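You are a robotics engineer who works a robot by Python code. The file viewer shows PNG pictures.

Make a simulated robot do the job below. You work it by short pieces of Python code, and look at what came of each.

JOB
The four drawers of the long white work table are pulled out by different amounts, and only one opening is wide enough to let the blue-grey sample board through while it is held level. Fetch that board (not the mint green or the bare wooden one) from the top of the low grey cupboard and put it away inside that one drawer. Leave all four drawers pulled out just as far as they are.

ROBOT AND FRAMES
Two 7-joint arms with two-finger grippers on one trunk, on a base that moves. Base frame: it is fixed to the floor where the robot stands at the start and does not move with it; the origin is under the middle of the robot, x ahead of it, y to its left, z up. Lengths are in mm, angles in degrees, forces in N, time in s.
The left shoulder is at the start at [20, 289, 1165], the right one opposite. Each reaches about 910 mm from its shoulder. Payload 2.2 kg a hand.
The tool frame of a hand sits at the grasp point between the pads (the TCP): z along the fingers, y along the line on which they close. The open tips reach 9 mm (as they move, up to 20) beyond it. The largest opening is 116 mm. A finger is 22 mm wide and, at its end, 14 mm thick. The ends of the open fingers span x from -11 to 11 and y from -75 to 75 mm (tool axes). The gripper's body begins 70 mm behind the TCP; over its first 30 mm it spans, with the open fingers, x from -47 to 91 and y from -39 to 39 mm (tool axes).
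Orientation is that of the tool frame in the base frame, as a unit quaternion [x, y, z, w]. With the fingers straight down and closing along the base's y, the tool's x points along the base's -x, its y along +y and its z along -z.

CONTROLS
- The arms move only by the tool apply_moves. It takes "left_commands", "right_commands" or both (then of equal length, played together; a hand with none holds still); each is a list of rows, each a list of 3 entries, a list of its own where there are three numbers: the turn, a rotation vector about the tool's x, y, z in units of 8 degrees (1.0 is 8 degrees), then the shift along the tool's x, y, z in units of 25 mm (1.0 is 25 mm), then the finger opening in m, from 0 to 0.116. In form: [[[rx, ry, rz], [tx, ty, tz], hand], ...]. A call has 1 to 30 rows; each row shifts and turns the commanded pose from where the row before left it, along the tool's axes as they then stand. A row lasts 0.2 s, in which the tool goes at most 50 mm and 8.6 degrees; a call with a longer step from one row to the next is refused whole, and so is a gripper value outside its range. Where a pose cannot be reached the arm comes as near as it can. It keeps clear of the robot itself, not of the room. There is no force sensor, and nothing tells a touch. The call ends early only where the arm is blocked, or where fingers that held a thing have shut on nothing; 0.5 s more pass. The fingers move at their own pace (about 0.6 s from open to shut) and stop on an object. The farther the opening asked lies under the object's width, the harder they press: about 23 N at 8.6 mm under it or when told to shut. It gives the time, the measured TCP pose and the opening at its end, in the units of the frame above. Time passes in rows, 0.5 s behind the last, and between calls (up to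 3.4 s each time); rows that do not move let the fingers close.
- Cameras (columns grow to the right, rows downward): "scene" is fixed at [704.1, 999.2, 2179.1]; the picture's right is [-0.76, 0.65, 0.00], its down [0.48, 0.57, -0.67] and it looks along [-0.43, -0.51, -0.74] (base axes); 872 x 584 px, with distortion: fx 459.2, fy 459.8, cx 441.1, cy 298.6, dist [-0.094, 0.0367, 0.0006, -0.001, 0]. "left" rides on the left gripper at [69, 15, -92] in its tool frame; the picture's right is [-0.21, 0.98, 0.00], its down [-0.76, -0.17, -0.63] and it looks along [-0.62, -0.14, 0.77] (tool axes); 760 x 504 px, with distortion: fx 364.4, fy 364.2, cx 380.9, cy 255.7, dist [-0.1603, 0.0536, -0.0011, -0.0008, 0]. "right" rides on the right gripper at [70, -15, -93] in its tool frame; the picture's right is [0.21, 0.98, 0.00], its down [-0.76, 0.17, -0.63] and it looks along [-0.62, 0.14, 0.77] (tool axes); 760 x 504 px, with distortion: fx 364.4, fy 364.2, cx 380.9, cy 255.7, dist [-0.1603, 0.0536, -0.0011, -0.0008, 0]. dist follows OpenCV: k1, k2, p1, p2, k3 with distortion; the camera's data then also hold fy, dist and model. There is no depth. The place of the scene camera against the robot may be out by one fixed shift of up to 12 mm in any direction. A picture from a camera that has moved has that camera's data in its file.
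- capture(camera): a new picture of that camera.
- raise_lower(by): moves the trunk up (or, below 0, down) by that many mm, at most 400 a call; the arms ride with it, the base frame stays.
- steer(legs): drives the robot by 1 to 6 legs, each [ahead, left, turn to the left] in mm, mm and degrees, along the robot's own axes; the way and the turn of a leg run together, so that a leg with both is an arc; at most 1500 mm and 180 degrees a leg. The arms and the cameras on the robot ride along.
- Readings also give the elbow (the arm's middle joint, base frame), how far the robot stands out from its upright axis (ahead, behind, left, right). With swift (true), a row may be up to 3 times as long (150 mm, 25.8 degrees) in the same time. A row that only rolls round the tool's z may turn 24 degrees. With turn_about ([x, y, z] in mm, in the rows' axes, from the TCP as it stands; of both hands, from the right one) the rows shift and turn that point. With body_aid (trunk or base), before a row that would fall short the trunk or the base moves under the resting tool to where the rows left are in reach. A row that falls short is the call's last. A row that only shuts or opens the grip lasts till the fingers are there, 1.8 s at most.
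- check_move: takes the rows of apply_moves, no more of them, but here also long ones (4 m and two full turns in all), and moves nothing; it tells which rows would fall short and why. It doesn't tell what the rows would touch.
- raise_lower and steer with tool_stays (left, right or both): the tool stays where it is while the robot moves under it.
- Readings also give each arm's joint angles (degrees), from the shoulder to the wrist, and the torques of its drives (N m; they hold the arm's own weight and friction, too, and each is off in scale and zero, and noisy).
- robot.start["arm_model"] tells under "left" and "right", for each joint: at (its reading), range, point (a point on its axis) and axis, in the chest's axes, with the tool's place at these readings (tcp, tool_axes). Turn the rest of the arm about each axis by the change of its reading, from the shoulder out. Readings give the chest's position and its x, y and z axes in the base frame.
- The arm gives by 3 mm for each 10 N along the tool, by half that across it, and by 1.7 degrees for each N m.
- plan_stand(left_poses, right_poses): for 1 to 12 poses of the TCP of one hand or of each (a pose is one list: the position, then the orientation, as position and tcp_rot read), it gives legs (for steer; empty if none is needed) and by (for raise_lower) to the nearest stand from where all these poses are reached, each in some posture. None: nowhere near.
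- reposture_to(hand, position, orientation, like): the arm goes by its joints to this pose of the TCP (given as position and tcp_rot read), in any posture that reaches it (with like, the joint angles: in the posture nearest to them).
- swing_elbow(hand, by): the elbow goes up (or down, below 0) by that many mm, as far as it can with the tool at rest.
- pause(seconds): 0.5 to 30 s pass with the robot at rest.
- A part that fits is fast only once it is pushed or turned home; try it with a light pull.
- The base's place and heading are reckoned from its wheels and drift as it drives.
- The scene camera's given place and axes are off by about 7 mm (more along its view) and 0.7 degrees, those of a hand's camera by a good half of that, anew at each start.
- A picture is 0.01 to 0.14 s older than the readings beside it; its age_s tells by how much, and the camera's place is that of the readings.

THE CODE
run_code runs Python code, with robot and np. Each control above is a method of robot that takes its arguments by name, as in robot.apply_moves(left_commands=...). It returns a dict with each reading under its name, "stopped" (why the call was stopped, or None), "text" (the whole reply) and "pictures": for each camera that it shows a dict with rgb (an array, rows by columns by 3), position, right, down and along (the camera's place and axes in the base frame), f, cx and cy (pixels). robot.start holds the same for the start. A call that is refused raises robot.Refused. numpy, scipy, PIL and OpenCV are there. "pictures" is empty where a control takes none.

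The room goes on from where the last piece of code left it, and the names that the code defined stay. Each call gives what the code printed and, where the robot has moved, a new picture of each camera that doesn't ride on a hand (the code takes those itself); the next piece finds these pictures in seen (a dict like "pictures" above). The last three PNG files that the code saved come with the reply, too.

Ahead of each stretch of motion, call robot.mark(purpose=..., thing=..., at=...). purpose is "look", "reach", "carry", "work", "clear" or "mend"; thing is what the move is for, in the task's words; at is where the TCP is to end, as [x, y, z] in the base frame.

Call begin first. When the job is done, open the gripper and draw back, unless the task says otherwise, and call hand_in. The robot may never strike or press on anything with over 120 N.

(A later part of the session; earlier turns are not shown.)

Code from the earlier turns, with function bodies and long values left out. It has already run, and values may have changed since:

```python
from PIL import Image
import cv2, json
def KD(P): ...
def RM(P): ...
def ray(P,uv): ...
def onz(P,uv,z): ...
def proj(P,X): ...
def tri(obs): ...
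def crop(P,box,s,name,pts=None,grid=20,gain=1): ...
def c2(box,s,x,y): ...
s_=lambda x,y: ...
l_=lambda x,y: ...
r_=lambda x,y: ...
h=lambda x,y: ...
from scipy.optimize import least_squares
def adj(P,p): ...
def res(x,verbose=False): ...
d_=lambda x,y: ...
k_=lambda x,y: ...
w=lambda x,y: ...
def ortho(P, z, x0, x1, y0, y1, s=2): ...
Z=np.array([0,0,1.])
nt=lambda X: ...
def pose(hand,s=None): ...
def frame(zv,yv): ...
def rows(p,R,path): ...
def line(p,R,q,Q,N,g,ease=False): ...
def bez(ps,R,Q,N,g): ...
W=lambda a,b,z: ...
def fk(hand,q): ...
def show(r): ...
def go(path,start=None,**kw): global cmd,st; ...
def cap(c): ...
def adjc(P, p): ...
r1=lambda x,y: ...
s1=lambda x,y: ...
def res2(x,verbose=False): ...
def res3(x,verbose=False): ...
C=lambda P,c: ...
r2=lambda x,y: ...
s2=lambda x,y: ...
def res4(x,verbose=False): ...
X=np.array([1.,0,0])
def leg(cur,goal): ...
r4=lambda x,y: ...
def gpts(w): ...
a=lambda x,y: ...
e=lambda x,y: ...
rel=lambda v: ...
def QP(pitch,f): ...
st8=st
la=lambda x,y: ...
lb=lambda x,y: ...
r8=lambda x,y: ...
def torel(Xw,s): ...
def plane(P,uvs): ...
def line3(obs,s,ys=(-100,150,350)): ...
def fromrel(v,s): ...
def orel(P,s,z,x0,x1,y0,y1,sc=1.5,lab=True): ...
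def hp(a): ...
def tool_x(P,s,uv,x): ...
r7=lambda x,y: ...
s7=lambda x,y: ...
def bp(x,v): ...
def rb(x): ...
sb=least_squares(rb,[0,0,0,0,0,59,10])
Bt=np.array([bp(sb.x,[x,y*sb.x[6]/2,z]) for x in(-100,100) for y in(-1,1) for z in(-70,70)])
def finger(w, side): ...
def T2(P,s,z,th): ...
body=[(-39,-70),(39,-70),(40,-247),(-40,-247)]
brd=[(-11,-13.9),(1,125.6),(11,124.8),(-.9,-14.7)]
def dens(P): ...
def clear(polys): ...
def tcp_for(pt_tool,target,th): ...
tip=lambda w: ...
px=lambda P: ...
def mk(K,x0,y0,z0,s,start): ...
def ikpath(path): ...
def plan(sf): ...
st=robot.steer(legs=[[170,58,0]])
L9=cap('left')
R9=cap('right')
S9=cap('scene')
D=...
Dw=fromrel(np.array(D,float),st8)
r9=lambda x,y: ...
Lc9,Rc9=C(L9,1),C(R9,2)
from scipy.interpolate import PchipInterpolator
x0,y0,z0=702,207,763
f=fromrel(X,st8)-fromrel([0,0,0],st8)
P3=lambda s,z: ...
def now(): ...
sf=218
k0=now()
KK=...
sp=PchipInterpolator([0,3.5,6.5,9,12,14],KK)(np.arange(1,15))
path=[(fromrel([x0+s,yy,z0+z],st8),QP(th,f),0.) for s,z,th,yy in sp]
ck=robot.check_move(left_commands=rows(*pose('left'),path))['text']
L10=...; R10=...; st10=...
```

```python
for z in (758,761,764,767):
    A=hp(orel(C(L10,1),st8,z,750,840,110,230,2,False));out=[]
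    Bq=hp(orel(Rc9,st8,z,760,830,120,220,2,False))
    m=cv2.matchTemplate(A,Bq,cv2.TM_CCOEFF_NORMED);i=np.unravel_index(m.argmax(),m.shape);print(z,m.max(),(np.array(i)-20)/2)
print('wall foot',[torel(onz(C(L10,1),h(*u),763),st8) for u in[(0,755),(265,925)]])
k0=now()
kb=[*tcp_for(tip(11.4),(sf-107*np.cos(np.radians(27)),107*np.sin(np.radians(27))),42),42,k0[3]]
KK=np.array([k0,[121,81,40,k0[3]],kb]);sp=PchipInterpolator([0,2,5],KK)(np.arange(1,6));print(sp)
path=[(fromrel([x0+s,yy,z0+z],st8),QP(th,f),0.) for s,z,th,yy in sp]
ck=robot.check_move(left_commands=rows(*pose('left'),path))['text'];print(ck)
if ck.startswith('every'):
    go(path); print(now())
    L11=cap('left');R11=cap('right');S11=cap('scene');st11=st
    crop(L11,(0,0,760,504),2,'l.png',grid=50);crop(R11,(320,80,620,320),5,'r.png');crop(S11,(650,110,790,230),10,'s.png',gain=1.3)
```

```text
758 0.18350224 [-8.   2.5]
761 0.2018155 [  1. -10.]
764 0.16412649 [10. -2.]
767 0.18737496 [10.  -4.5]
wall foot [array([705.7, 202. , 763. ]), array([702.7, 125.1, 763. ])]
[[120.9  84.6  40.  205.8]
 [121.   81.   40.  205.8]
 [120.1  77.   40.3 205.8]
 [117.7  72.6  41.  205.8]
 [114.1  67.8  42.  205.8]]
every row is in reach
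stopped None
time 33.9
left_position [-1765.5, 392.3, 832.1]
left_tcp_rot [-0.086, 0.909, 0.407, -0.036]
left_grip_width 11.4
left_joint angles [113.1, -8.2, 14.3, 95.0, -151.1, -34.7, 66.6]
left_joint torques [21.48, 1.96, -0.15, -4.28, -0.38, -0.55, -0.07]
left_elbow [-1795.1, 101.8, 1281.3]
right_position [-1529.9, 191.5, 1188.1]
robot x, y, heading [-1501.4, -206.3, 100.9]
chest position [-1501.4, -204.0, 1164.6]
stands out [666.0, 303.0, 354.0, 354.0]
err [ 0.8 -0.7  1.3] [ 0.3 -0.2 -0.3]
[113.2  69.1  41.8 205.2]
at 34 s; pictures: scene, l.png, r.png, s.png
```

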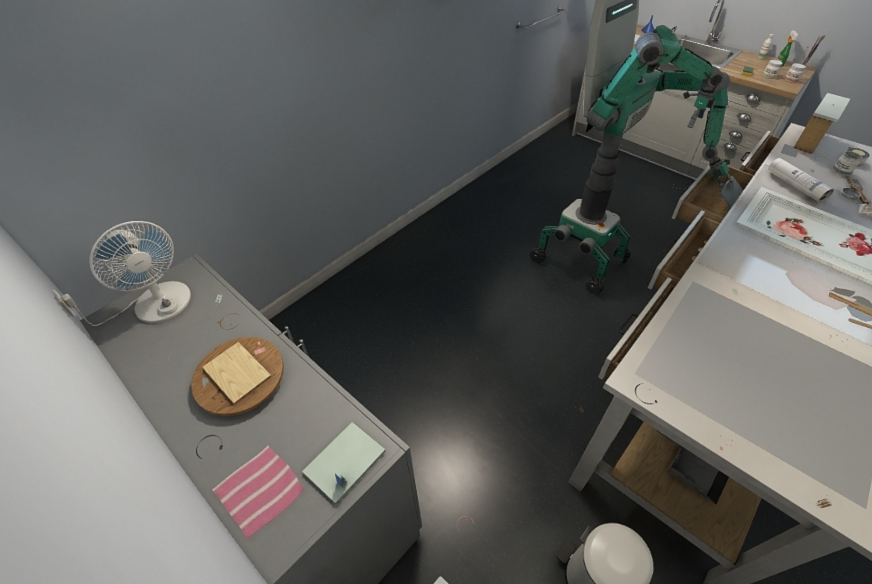

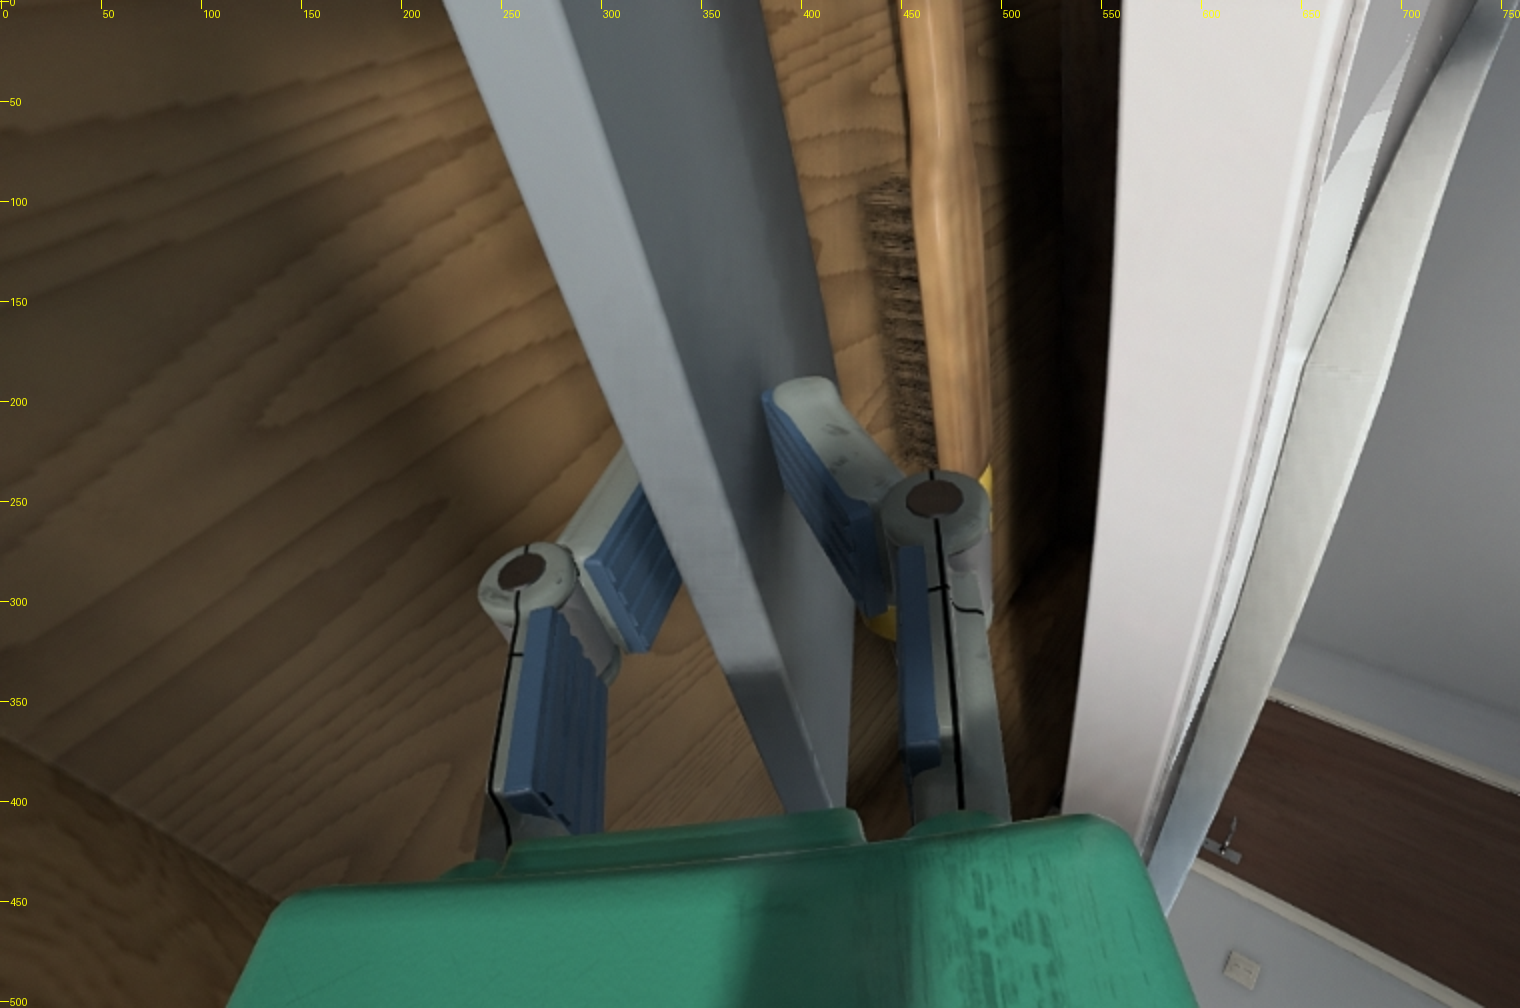

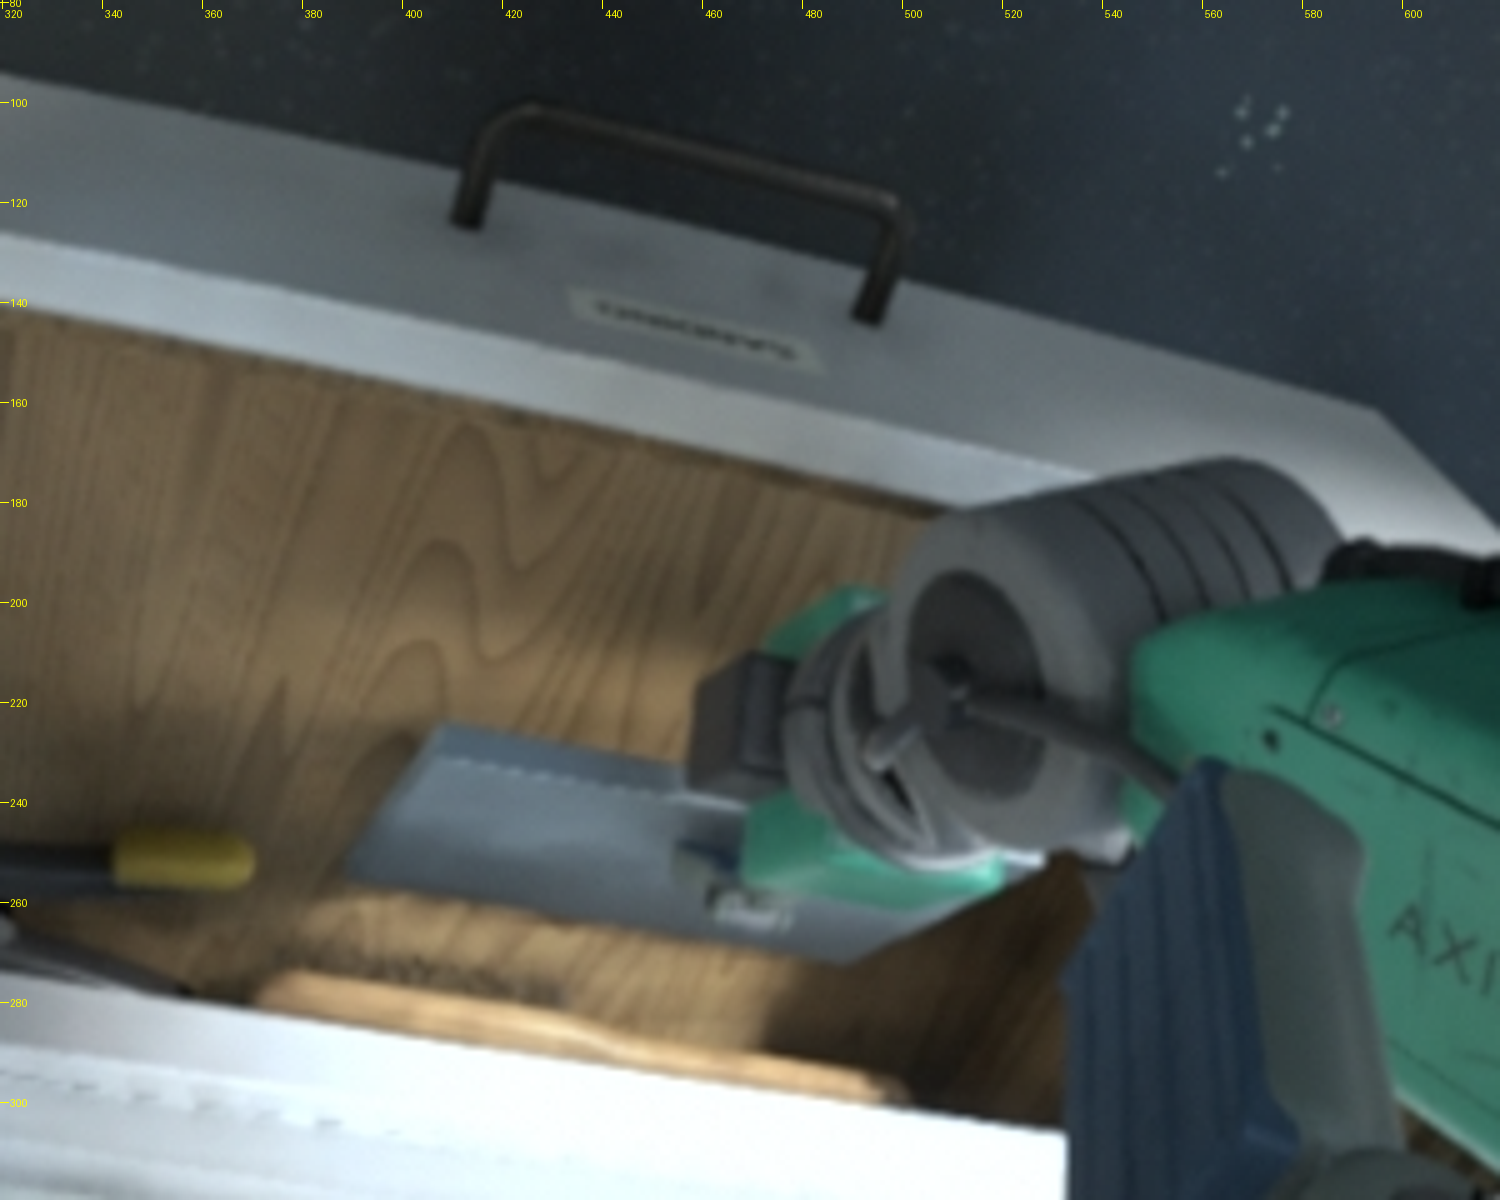

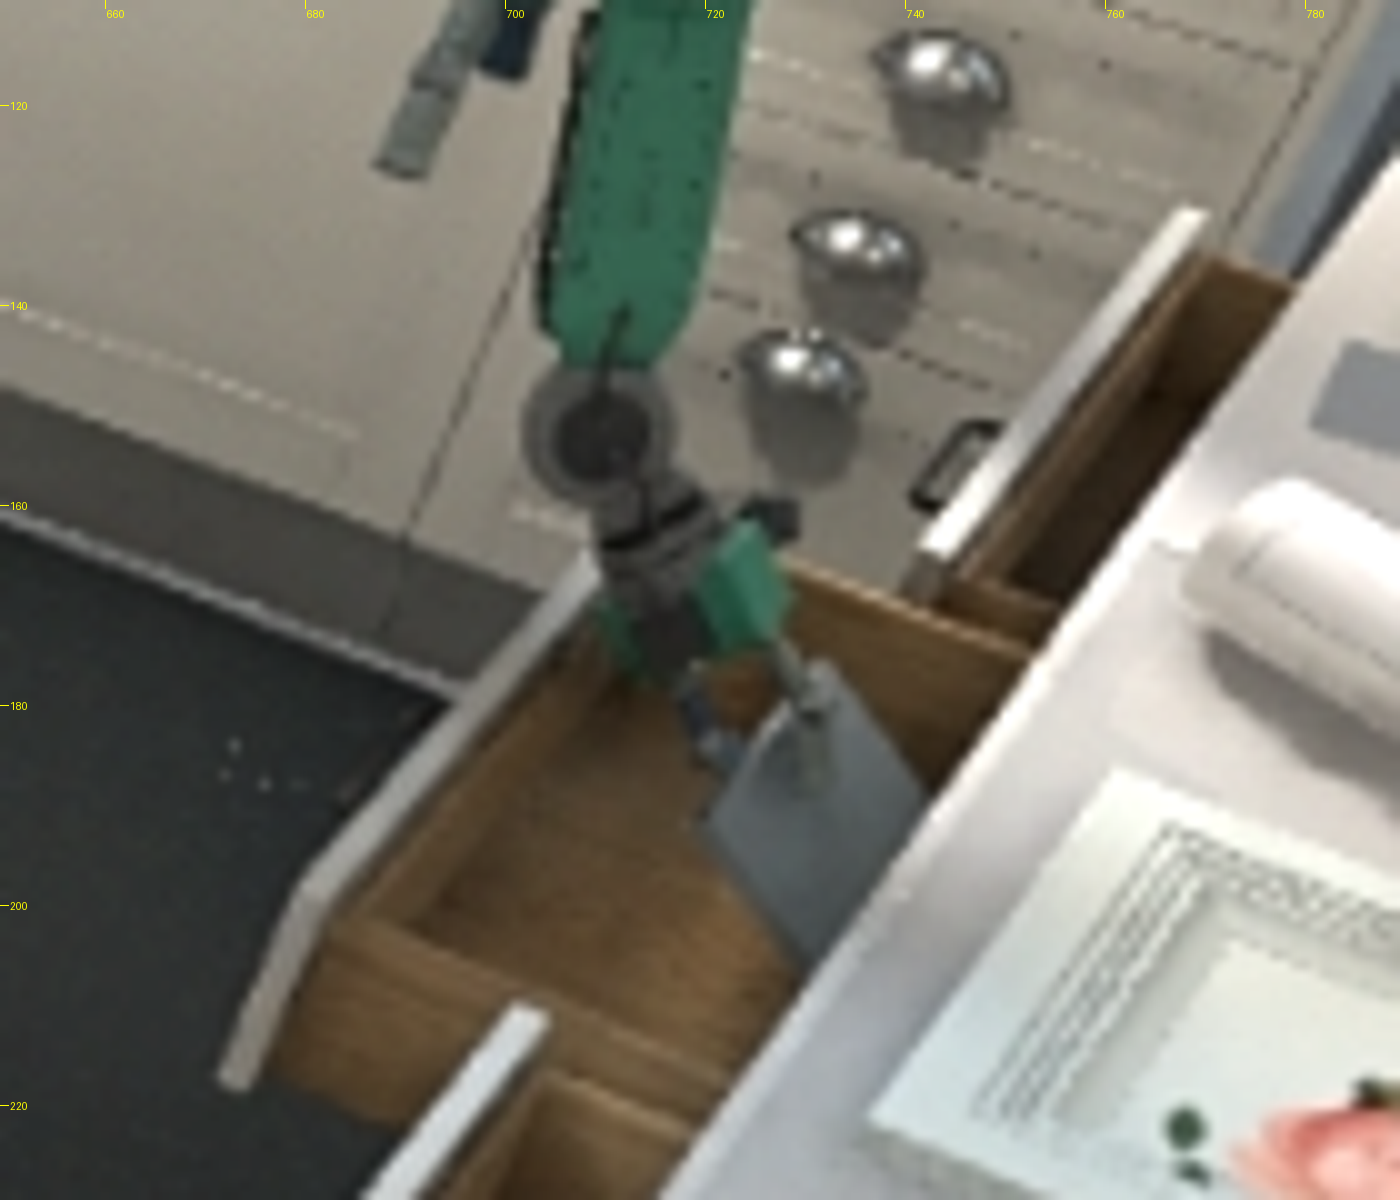

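```python
r10=lambda x,y:c2((320,80),5,x,y)
def fitboard(s,Lx,Rx,rp,lp):
    p,Q=pose('left',s);T=5.05
    def rb(x):
        r=[]
        for v,uv in rp: r+=list(proj(C(Rx,2),p+Q.apply(bp(x,np.array(v)*[100,T,70])))[0]-uv)
        for yv,zv,uvs in lp:
            for u in uvs:
                o,d=ray(C(Lx,1),h(*u));A=p+Q.apply(bp(x,[0,yv*T,zv*70]));e_=Q.apply(bp(x,[1,0,0])-bp(x,[0,0,0]));nv=np.cross(A-o,e_);r.append(364*d@nv/np.linalg.norm(nv))
        return r
    so=least_squares(rb,sb.x[:6]);print(so.x,np.abs(so.fun).max())
    print([torel(p+Q.apply(bp(so.x,[x,-T,z])),st8)-[x0,0,0] for z in(-70,70) for x in(-100,100)])
fitboard(st10,L10,R10,[([-1,-1,-1],r10(445,778)),([-1,1,-1],r10(442,817)),([-1,1,1],r10(349,912)),([1,1,1],r10(857,993)),([1,1,-1],r10(1057,925))],[(-1,-1,[(474,0),(660,478),(795,810)]),(1,-1,[(585,0),(734,475),(838,805)]),(1,1,[(724,0),(808,370)])])
fitboard(st11,L11,R11,[([-1,-1,-1],r10(443,722)),([-1,1,-1],r10(440,759)),([-1,1,1],r10(344,880)),([1,1,1],r10(850,966)),([1,1,-1],r10(1047,866))],[(-1,-1,[(443,0),(642,482),(786,812)]),(1,-1,[(548,0),(712,470),(833,805)]),(1,1,[(759,0),(836,375)])])
Image.fromarray(np.hstack([np.clip(orel(P,st8,760,690,1000,80,320,2.5)*g,0,255).astype(np.uint8) for P,g in((Lc9,1.2),(C(L11,1),2.),(Rc9,1.3))])).save('l.png')
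```

```text
[-2.8  0.4 -0.3  2.5  0.8 53.4] 1.8999462580076738
[array([103.7, 107.9, 855.5]), array([101.6, 307.8, 855.2]), array([215.2, 108.8, 770.9]), array([213.1, 308.8, 770.6])]
[-7.4  0.6 -0.8  2.1  4.8 52.4] 2.752791396717214
[array([ 96. , 106.6, 837. ]), array([ 93.8, 306.6, 835.3]), array([211.5, 107.2, 757.9]), array([209.3, 307.2, 756.1])]
at 34 s; pictures: l.png
```

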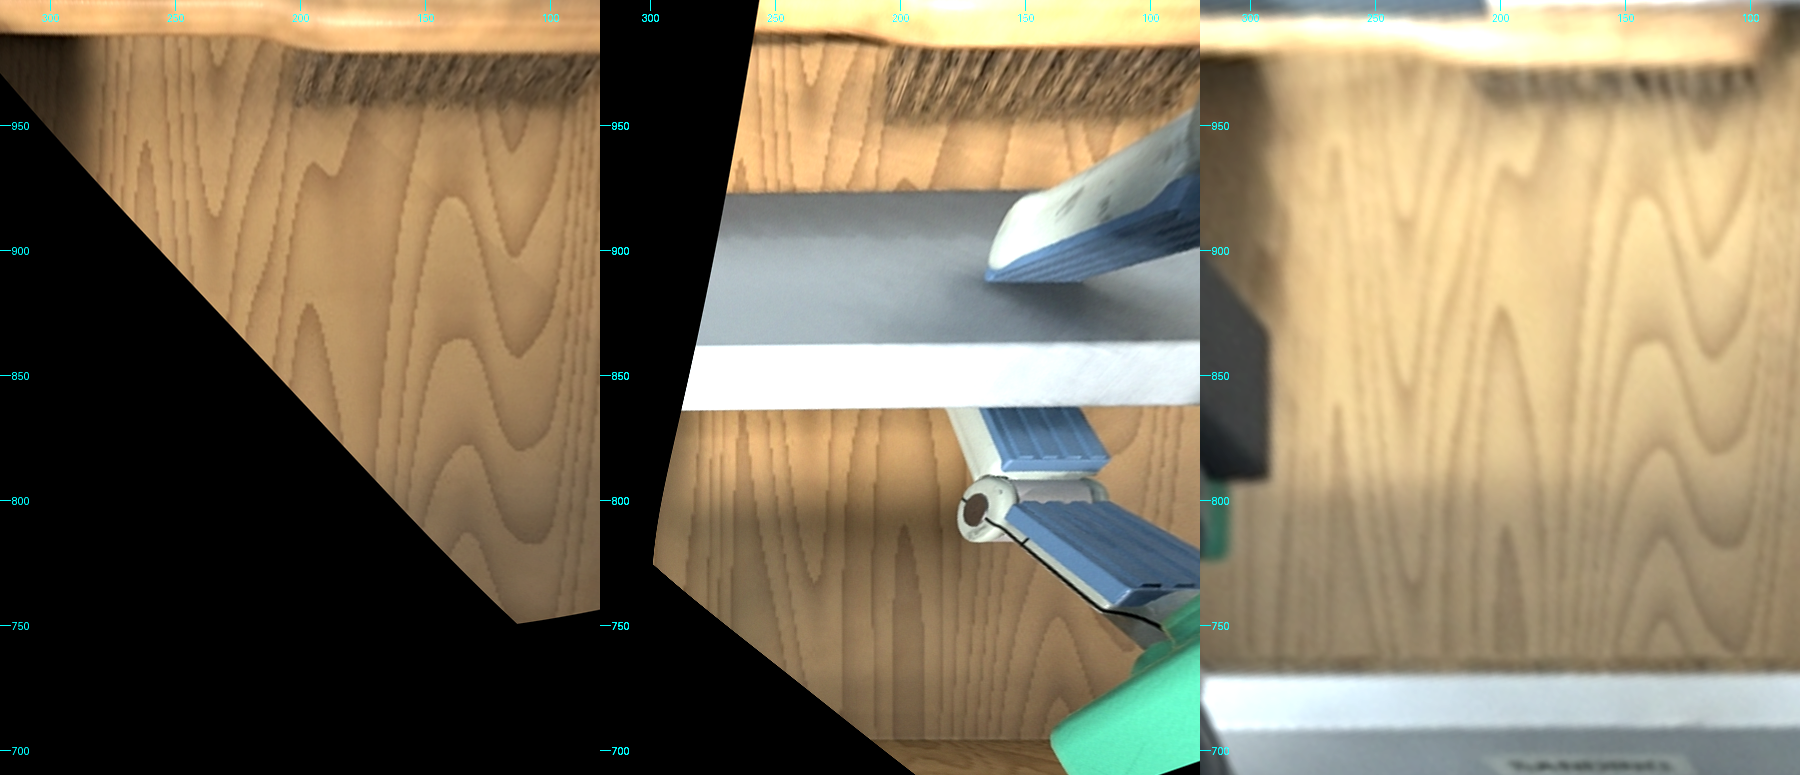

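```python
k0=now();print(T2(tip(11.4),*k0[:3]))
seq=[(18,121,46,42.3),(24,120,41,43),(30,118,35,44),(36,116,29,45),(42,115,23,46),(48,113,17,47),(52,112,13,48),(55,111,11.5,48.5)]
path=[]
for w_,s_t,z_t,th in seq:
    s,z=tcp_for(tip(w_),(s_t,z_t),th);hand=[T2(P,s,z,th) for P in(body,finger(w_,1),finger(w_,-1))]
    print(np.array([s,z,th,w_]),clear(hand),round(min(p[:,1].min() for p in hand),1))
    path.append((fromrel([x0+s,k0[3],z0+z],st8),QP(th,f),w_/1000))
ck=robot.check_move(left_commands=rows(*pose('left'),path))['text'];print(ck)
if ck.startswith('every'):
    robot.mark(purpose='carry',thing='blue-grey sample board',at=path[-1][0].tolist())
    go(path); print(now())
    L12=cap('left');R12=cap('right');S12=cap('scene');st12=st
    crop(L12,(0,0,760,504),2,'l.png',grid=50,gain=1.3);crop(R12,(320,80,620,320),5,'r.png');crop(S12,(650,110,790,230),10,'s.png',gain=1.3)
```

```text
[[121.9  49.9]]
[114.6  67.8  42.3  18. ] {'front': 26, 'table': 64, 'brush': 111} 36.1
[115.9  65.2  43.   24. ] {'front': 26, 'table': 62, 'brush': 108} 31.5
[116.4  61.4  44.   30. ] {'front': 26, 'table': 61, 'brush': 105} 26.0
[117.1  57.4  45.   36. ] {'front': 26, 'table': 60, 'brush': 101} 20.5
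[118.9  53.3  46.   42. ] {'front': 26, 'table': 58, 'brush': 97} 15.0
[119.9  49.   47.   48. ] {'front': 26, 'table': 57, 'brush': 93} 9.5
[121.2  46.   48.   52. ] {'front': 27, 'table': 55, 'brush': 90} 6.0
[121.8  45.3  48.5  55. ] {'front': 28, 'table': 54, 'brush': 89} 4.8
every row is in reach
stopped None
time 36.3
left_position [-1769.2, 400.6, 808.5]
left_tcp_rot [-0.091, 0.931, 0.351, -0.036]
left_grip_width 53.9
left_joint angles [110.8, -9.4, 12.4, 88.6, -141.4, -24.7, 58.3]
left_joint torques [24.74, 1.97, -0.54, -5.6, -0.5, -0.91, 0.05]
left_elbow [-1788.8, 109.2, 1264.7]
right_position [-1529.8, 191.7, 1188.0]
robot x, y, heading [-1501.4, -206.3, 100.9]
chest position [-1500.8, -203.1, 1164.5]
stands out [691.0, 303.0, 355.0, 354.0]
err [-2.1 -0.1  0.2] [-0.2  0.1  0.2]
[122.1  45.5  48.7 207.3]
at 36 s; pictures: scene, l.png, r.png, s.png
```

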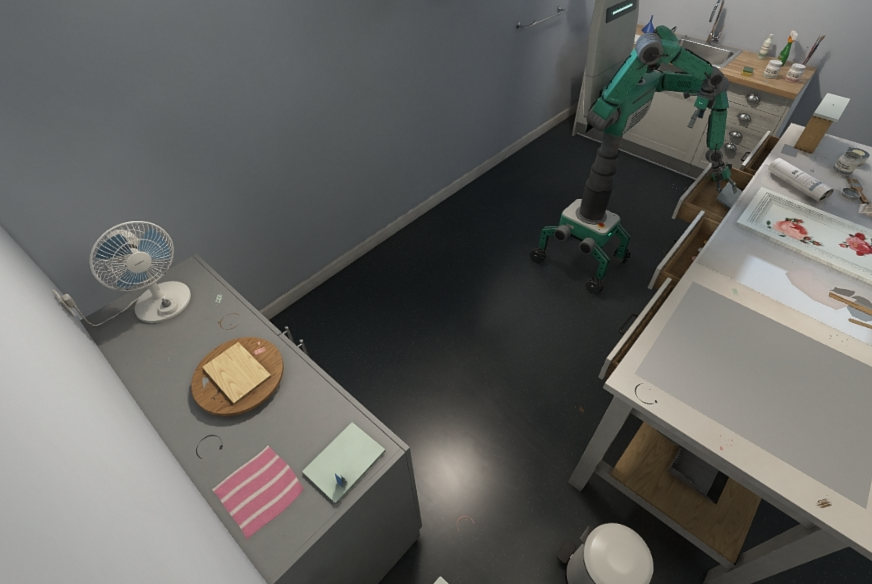

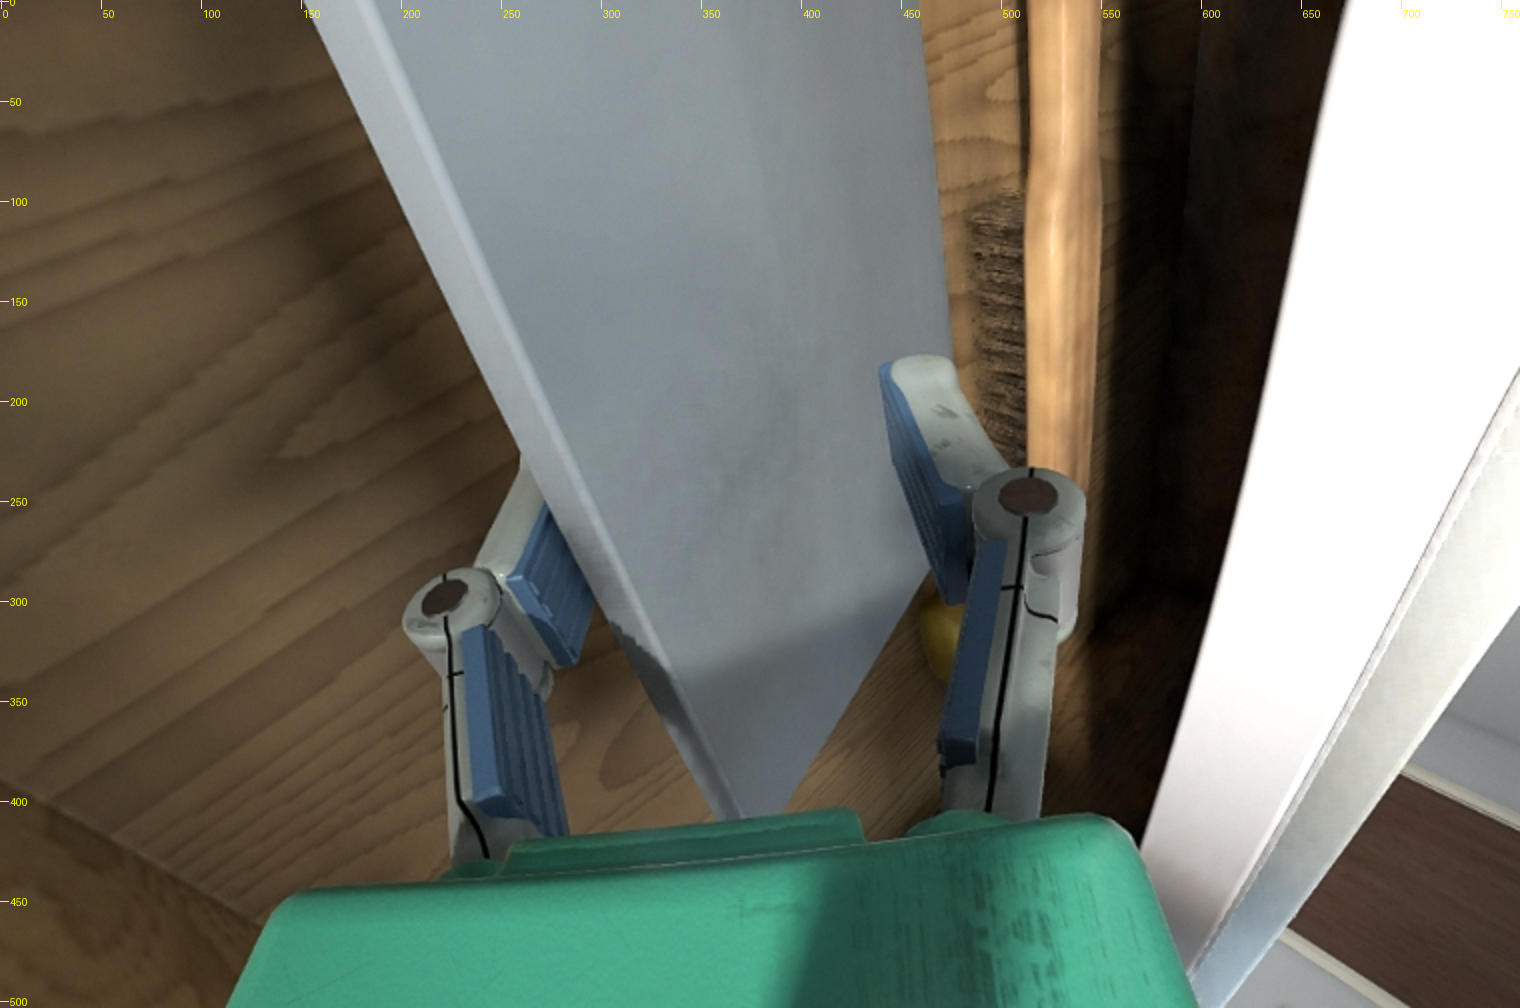

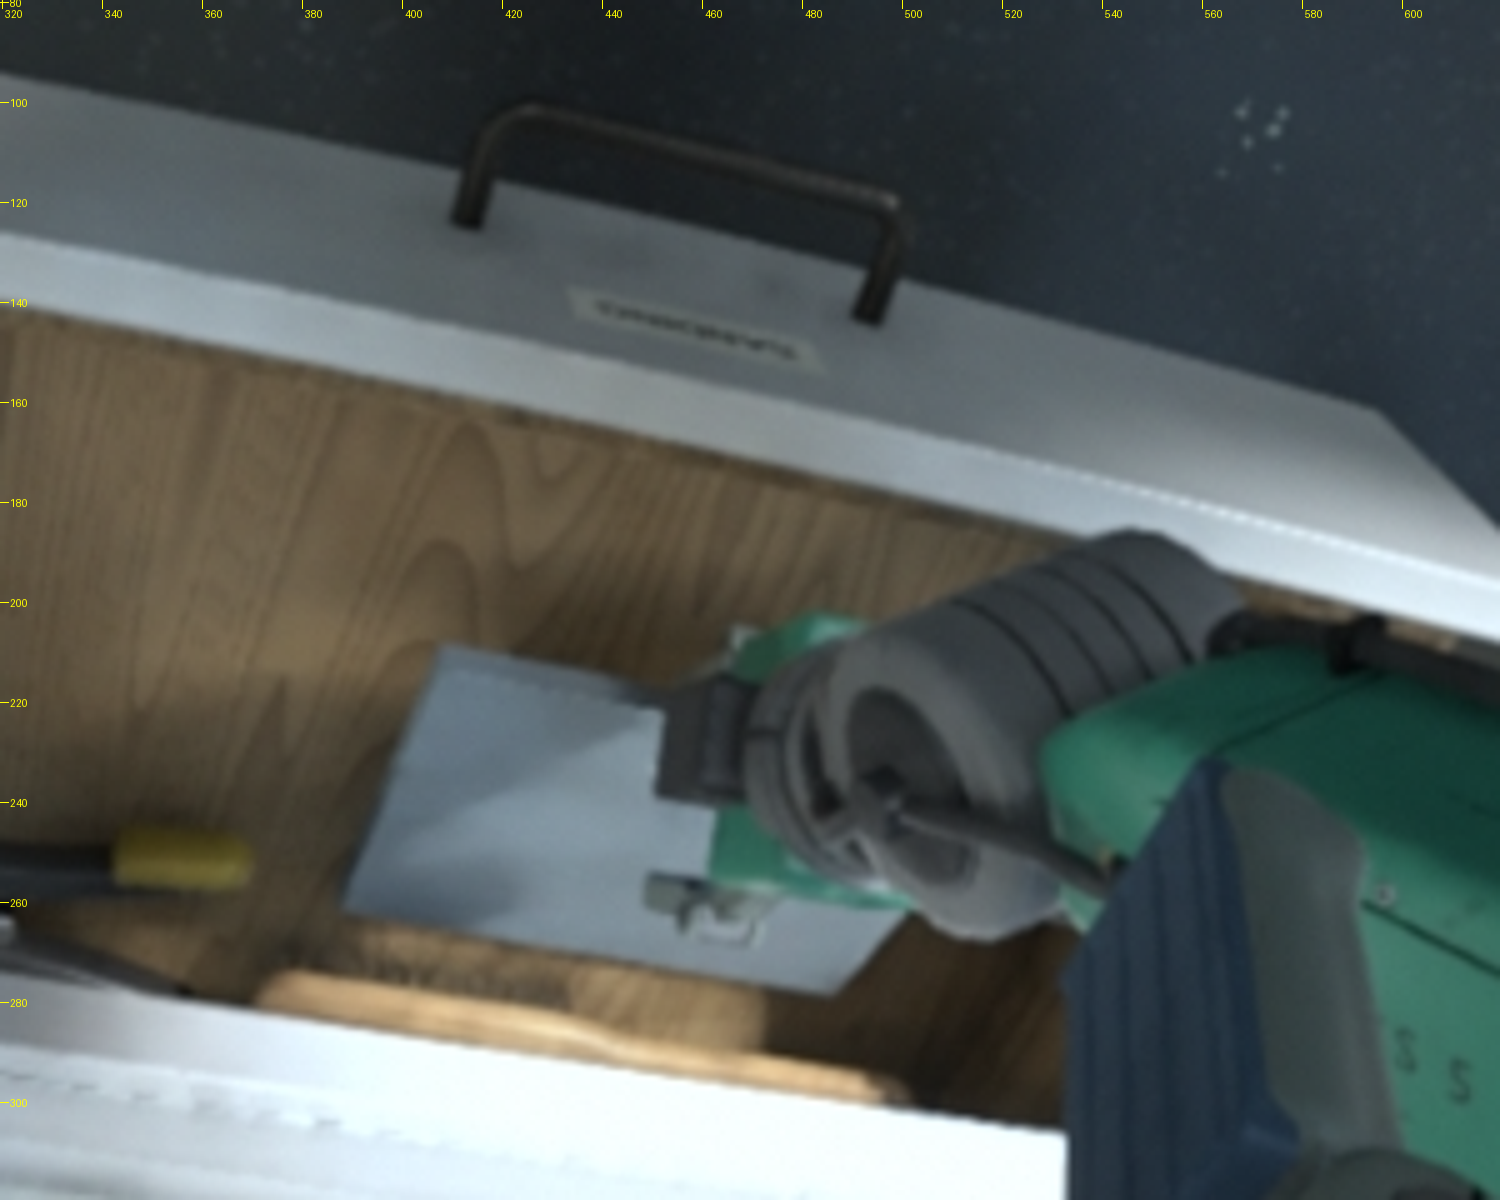

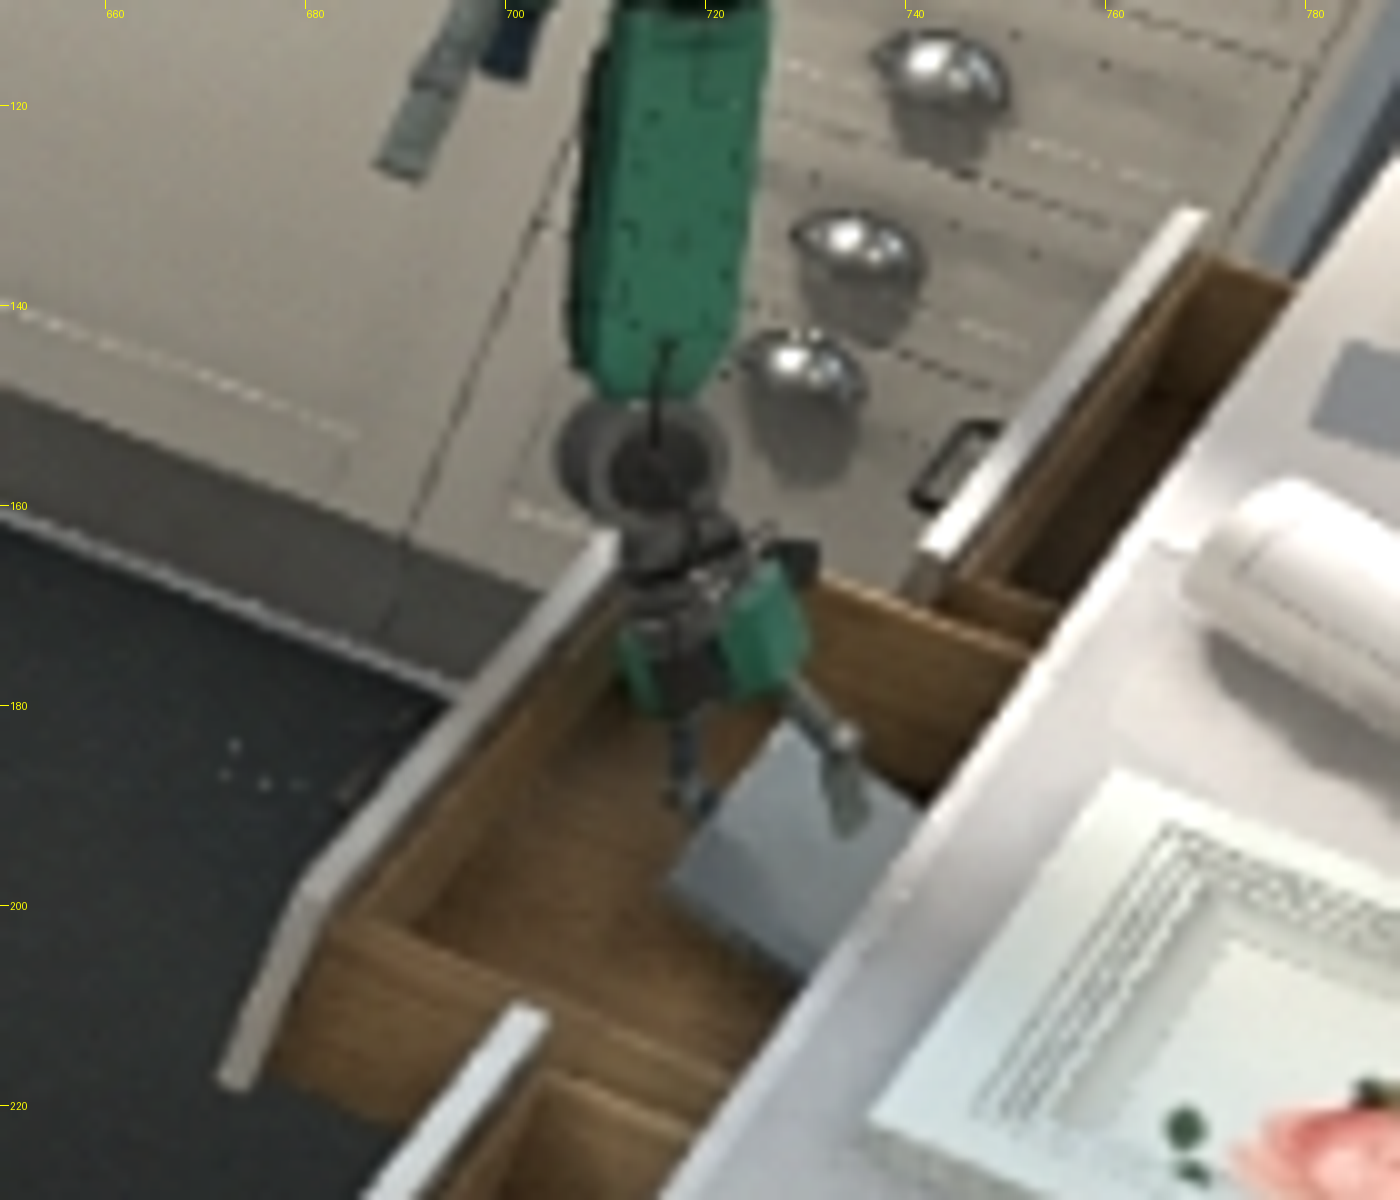

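```python
k0=now()
seq=[(60,106,10.5,49),(66,99,9.5,49.5),(72,92,8.5,50),(78,85,7.5,50.5),(84,79,6.5,51),(90,73,6,51),(96,68,6,51)]
path=[]
for w_,s_t,z_t,th in seq:
    s,z=tcp_for(tip(w_),(s_t,z_t),th);hand=[T2(P,s,z,th) for P in(body,finger(w_,1),finger(w_,-1))]
    print(np.array([s,z,th,w_]),clear(hand),round(min(p[:,1].min() for p in hand),1))
    path.append((fromrel([x0+s,k0[3],z0+z],st8),QP(th,f),w_/1000))
ck=robot.check_move(left_commands=rows(*pose('left'),path))['text'];print(ck)
if ck.startswith('every'):
    robot.mark(purpose='clear',thing='blue-grey sample board',at=path[-1][0].tolist())
    go(path); print(now())
    L13=cap('left');R13=cap('right');S13=cap('scene');st13=st
    crop(L13,(0,0,760,504),2,'l.png',grid=50,gain=1.3);crop(R13,(320,80,620,320),5,'r.png');crop(S13,(650,110,790,230),10,'s.png',gain=1.3)
```

```text
[119.3  45.5  49.   60. ] {'front': 28, 'table': 55, 'brush': 90} 4.2
[115.4  45.9  49.5  66. ] {'front': 26, 'table': 55, 'brush': 94} 3.7
[111.6  46.1  50.   72. ] {'front': 24, 'table': 55, 'brush': 97} 3.3
[108.2  46.3  50.5  78. ] {'front': 23, 'table': 54, 'brush': 99} 2.8
[106.1  46.4  51.   84. ] {'front': 22, 'table': 52, 'brush': 101} 2.5
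[103.7  47.1  51.   90. ] {'front': 21, 'table': 51, 'brush': 104} 2.5
[102.3  48.1  51.   96. ] {'front': 20, 'table': 48, 'brush': 106} 3.0
every row is in reach
stopped None
time 38.1
left_position [-1764.3, 380.7, 811.8]
left_tcp_rot [-0.09, 0.938, 0.333, -0.032]
left_grip_width 94.7
left_joint angles [112.9, -9.2, 13.1, 92.4, -140.5, -24.1, 58.0]
left_joint torques [21.84, 1.58, -0.41, -4.78, -0.27, -0.63, 0.07]
left_elbow [-1787.6, 105.9, 1275.5]
right_position [-1529.8, 191.7, 1188.0]
robot x, y, heading [-1501.4, -206.3, 100.9]
chest position [-1500.9, -203.3, 1164.5]
stands out [686.0, 303.0, 355.0, 354.0]
err [ 1.1 -0.5  0.7] [ 0.1  0.  -0. ]
[101.6  48.8  50.9 206.3]
at 38 s; pictures: scene, l.png, r.png, s.png
```

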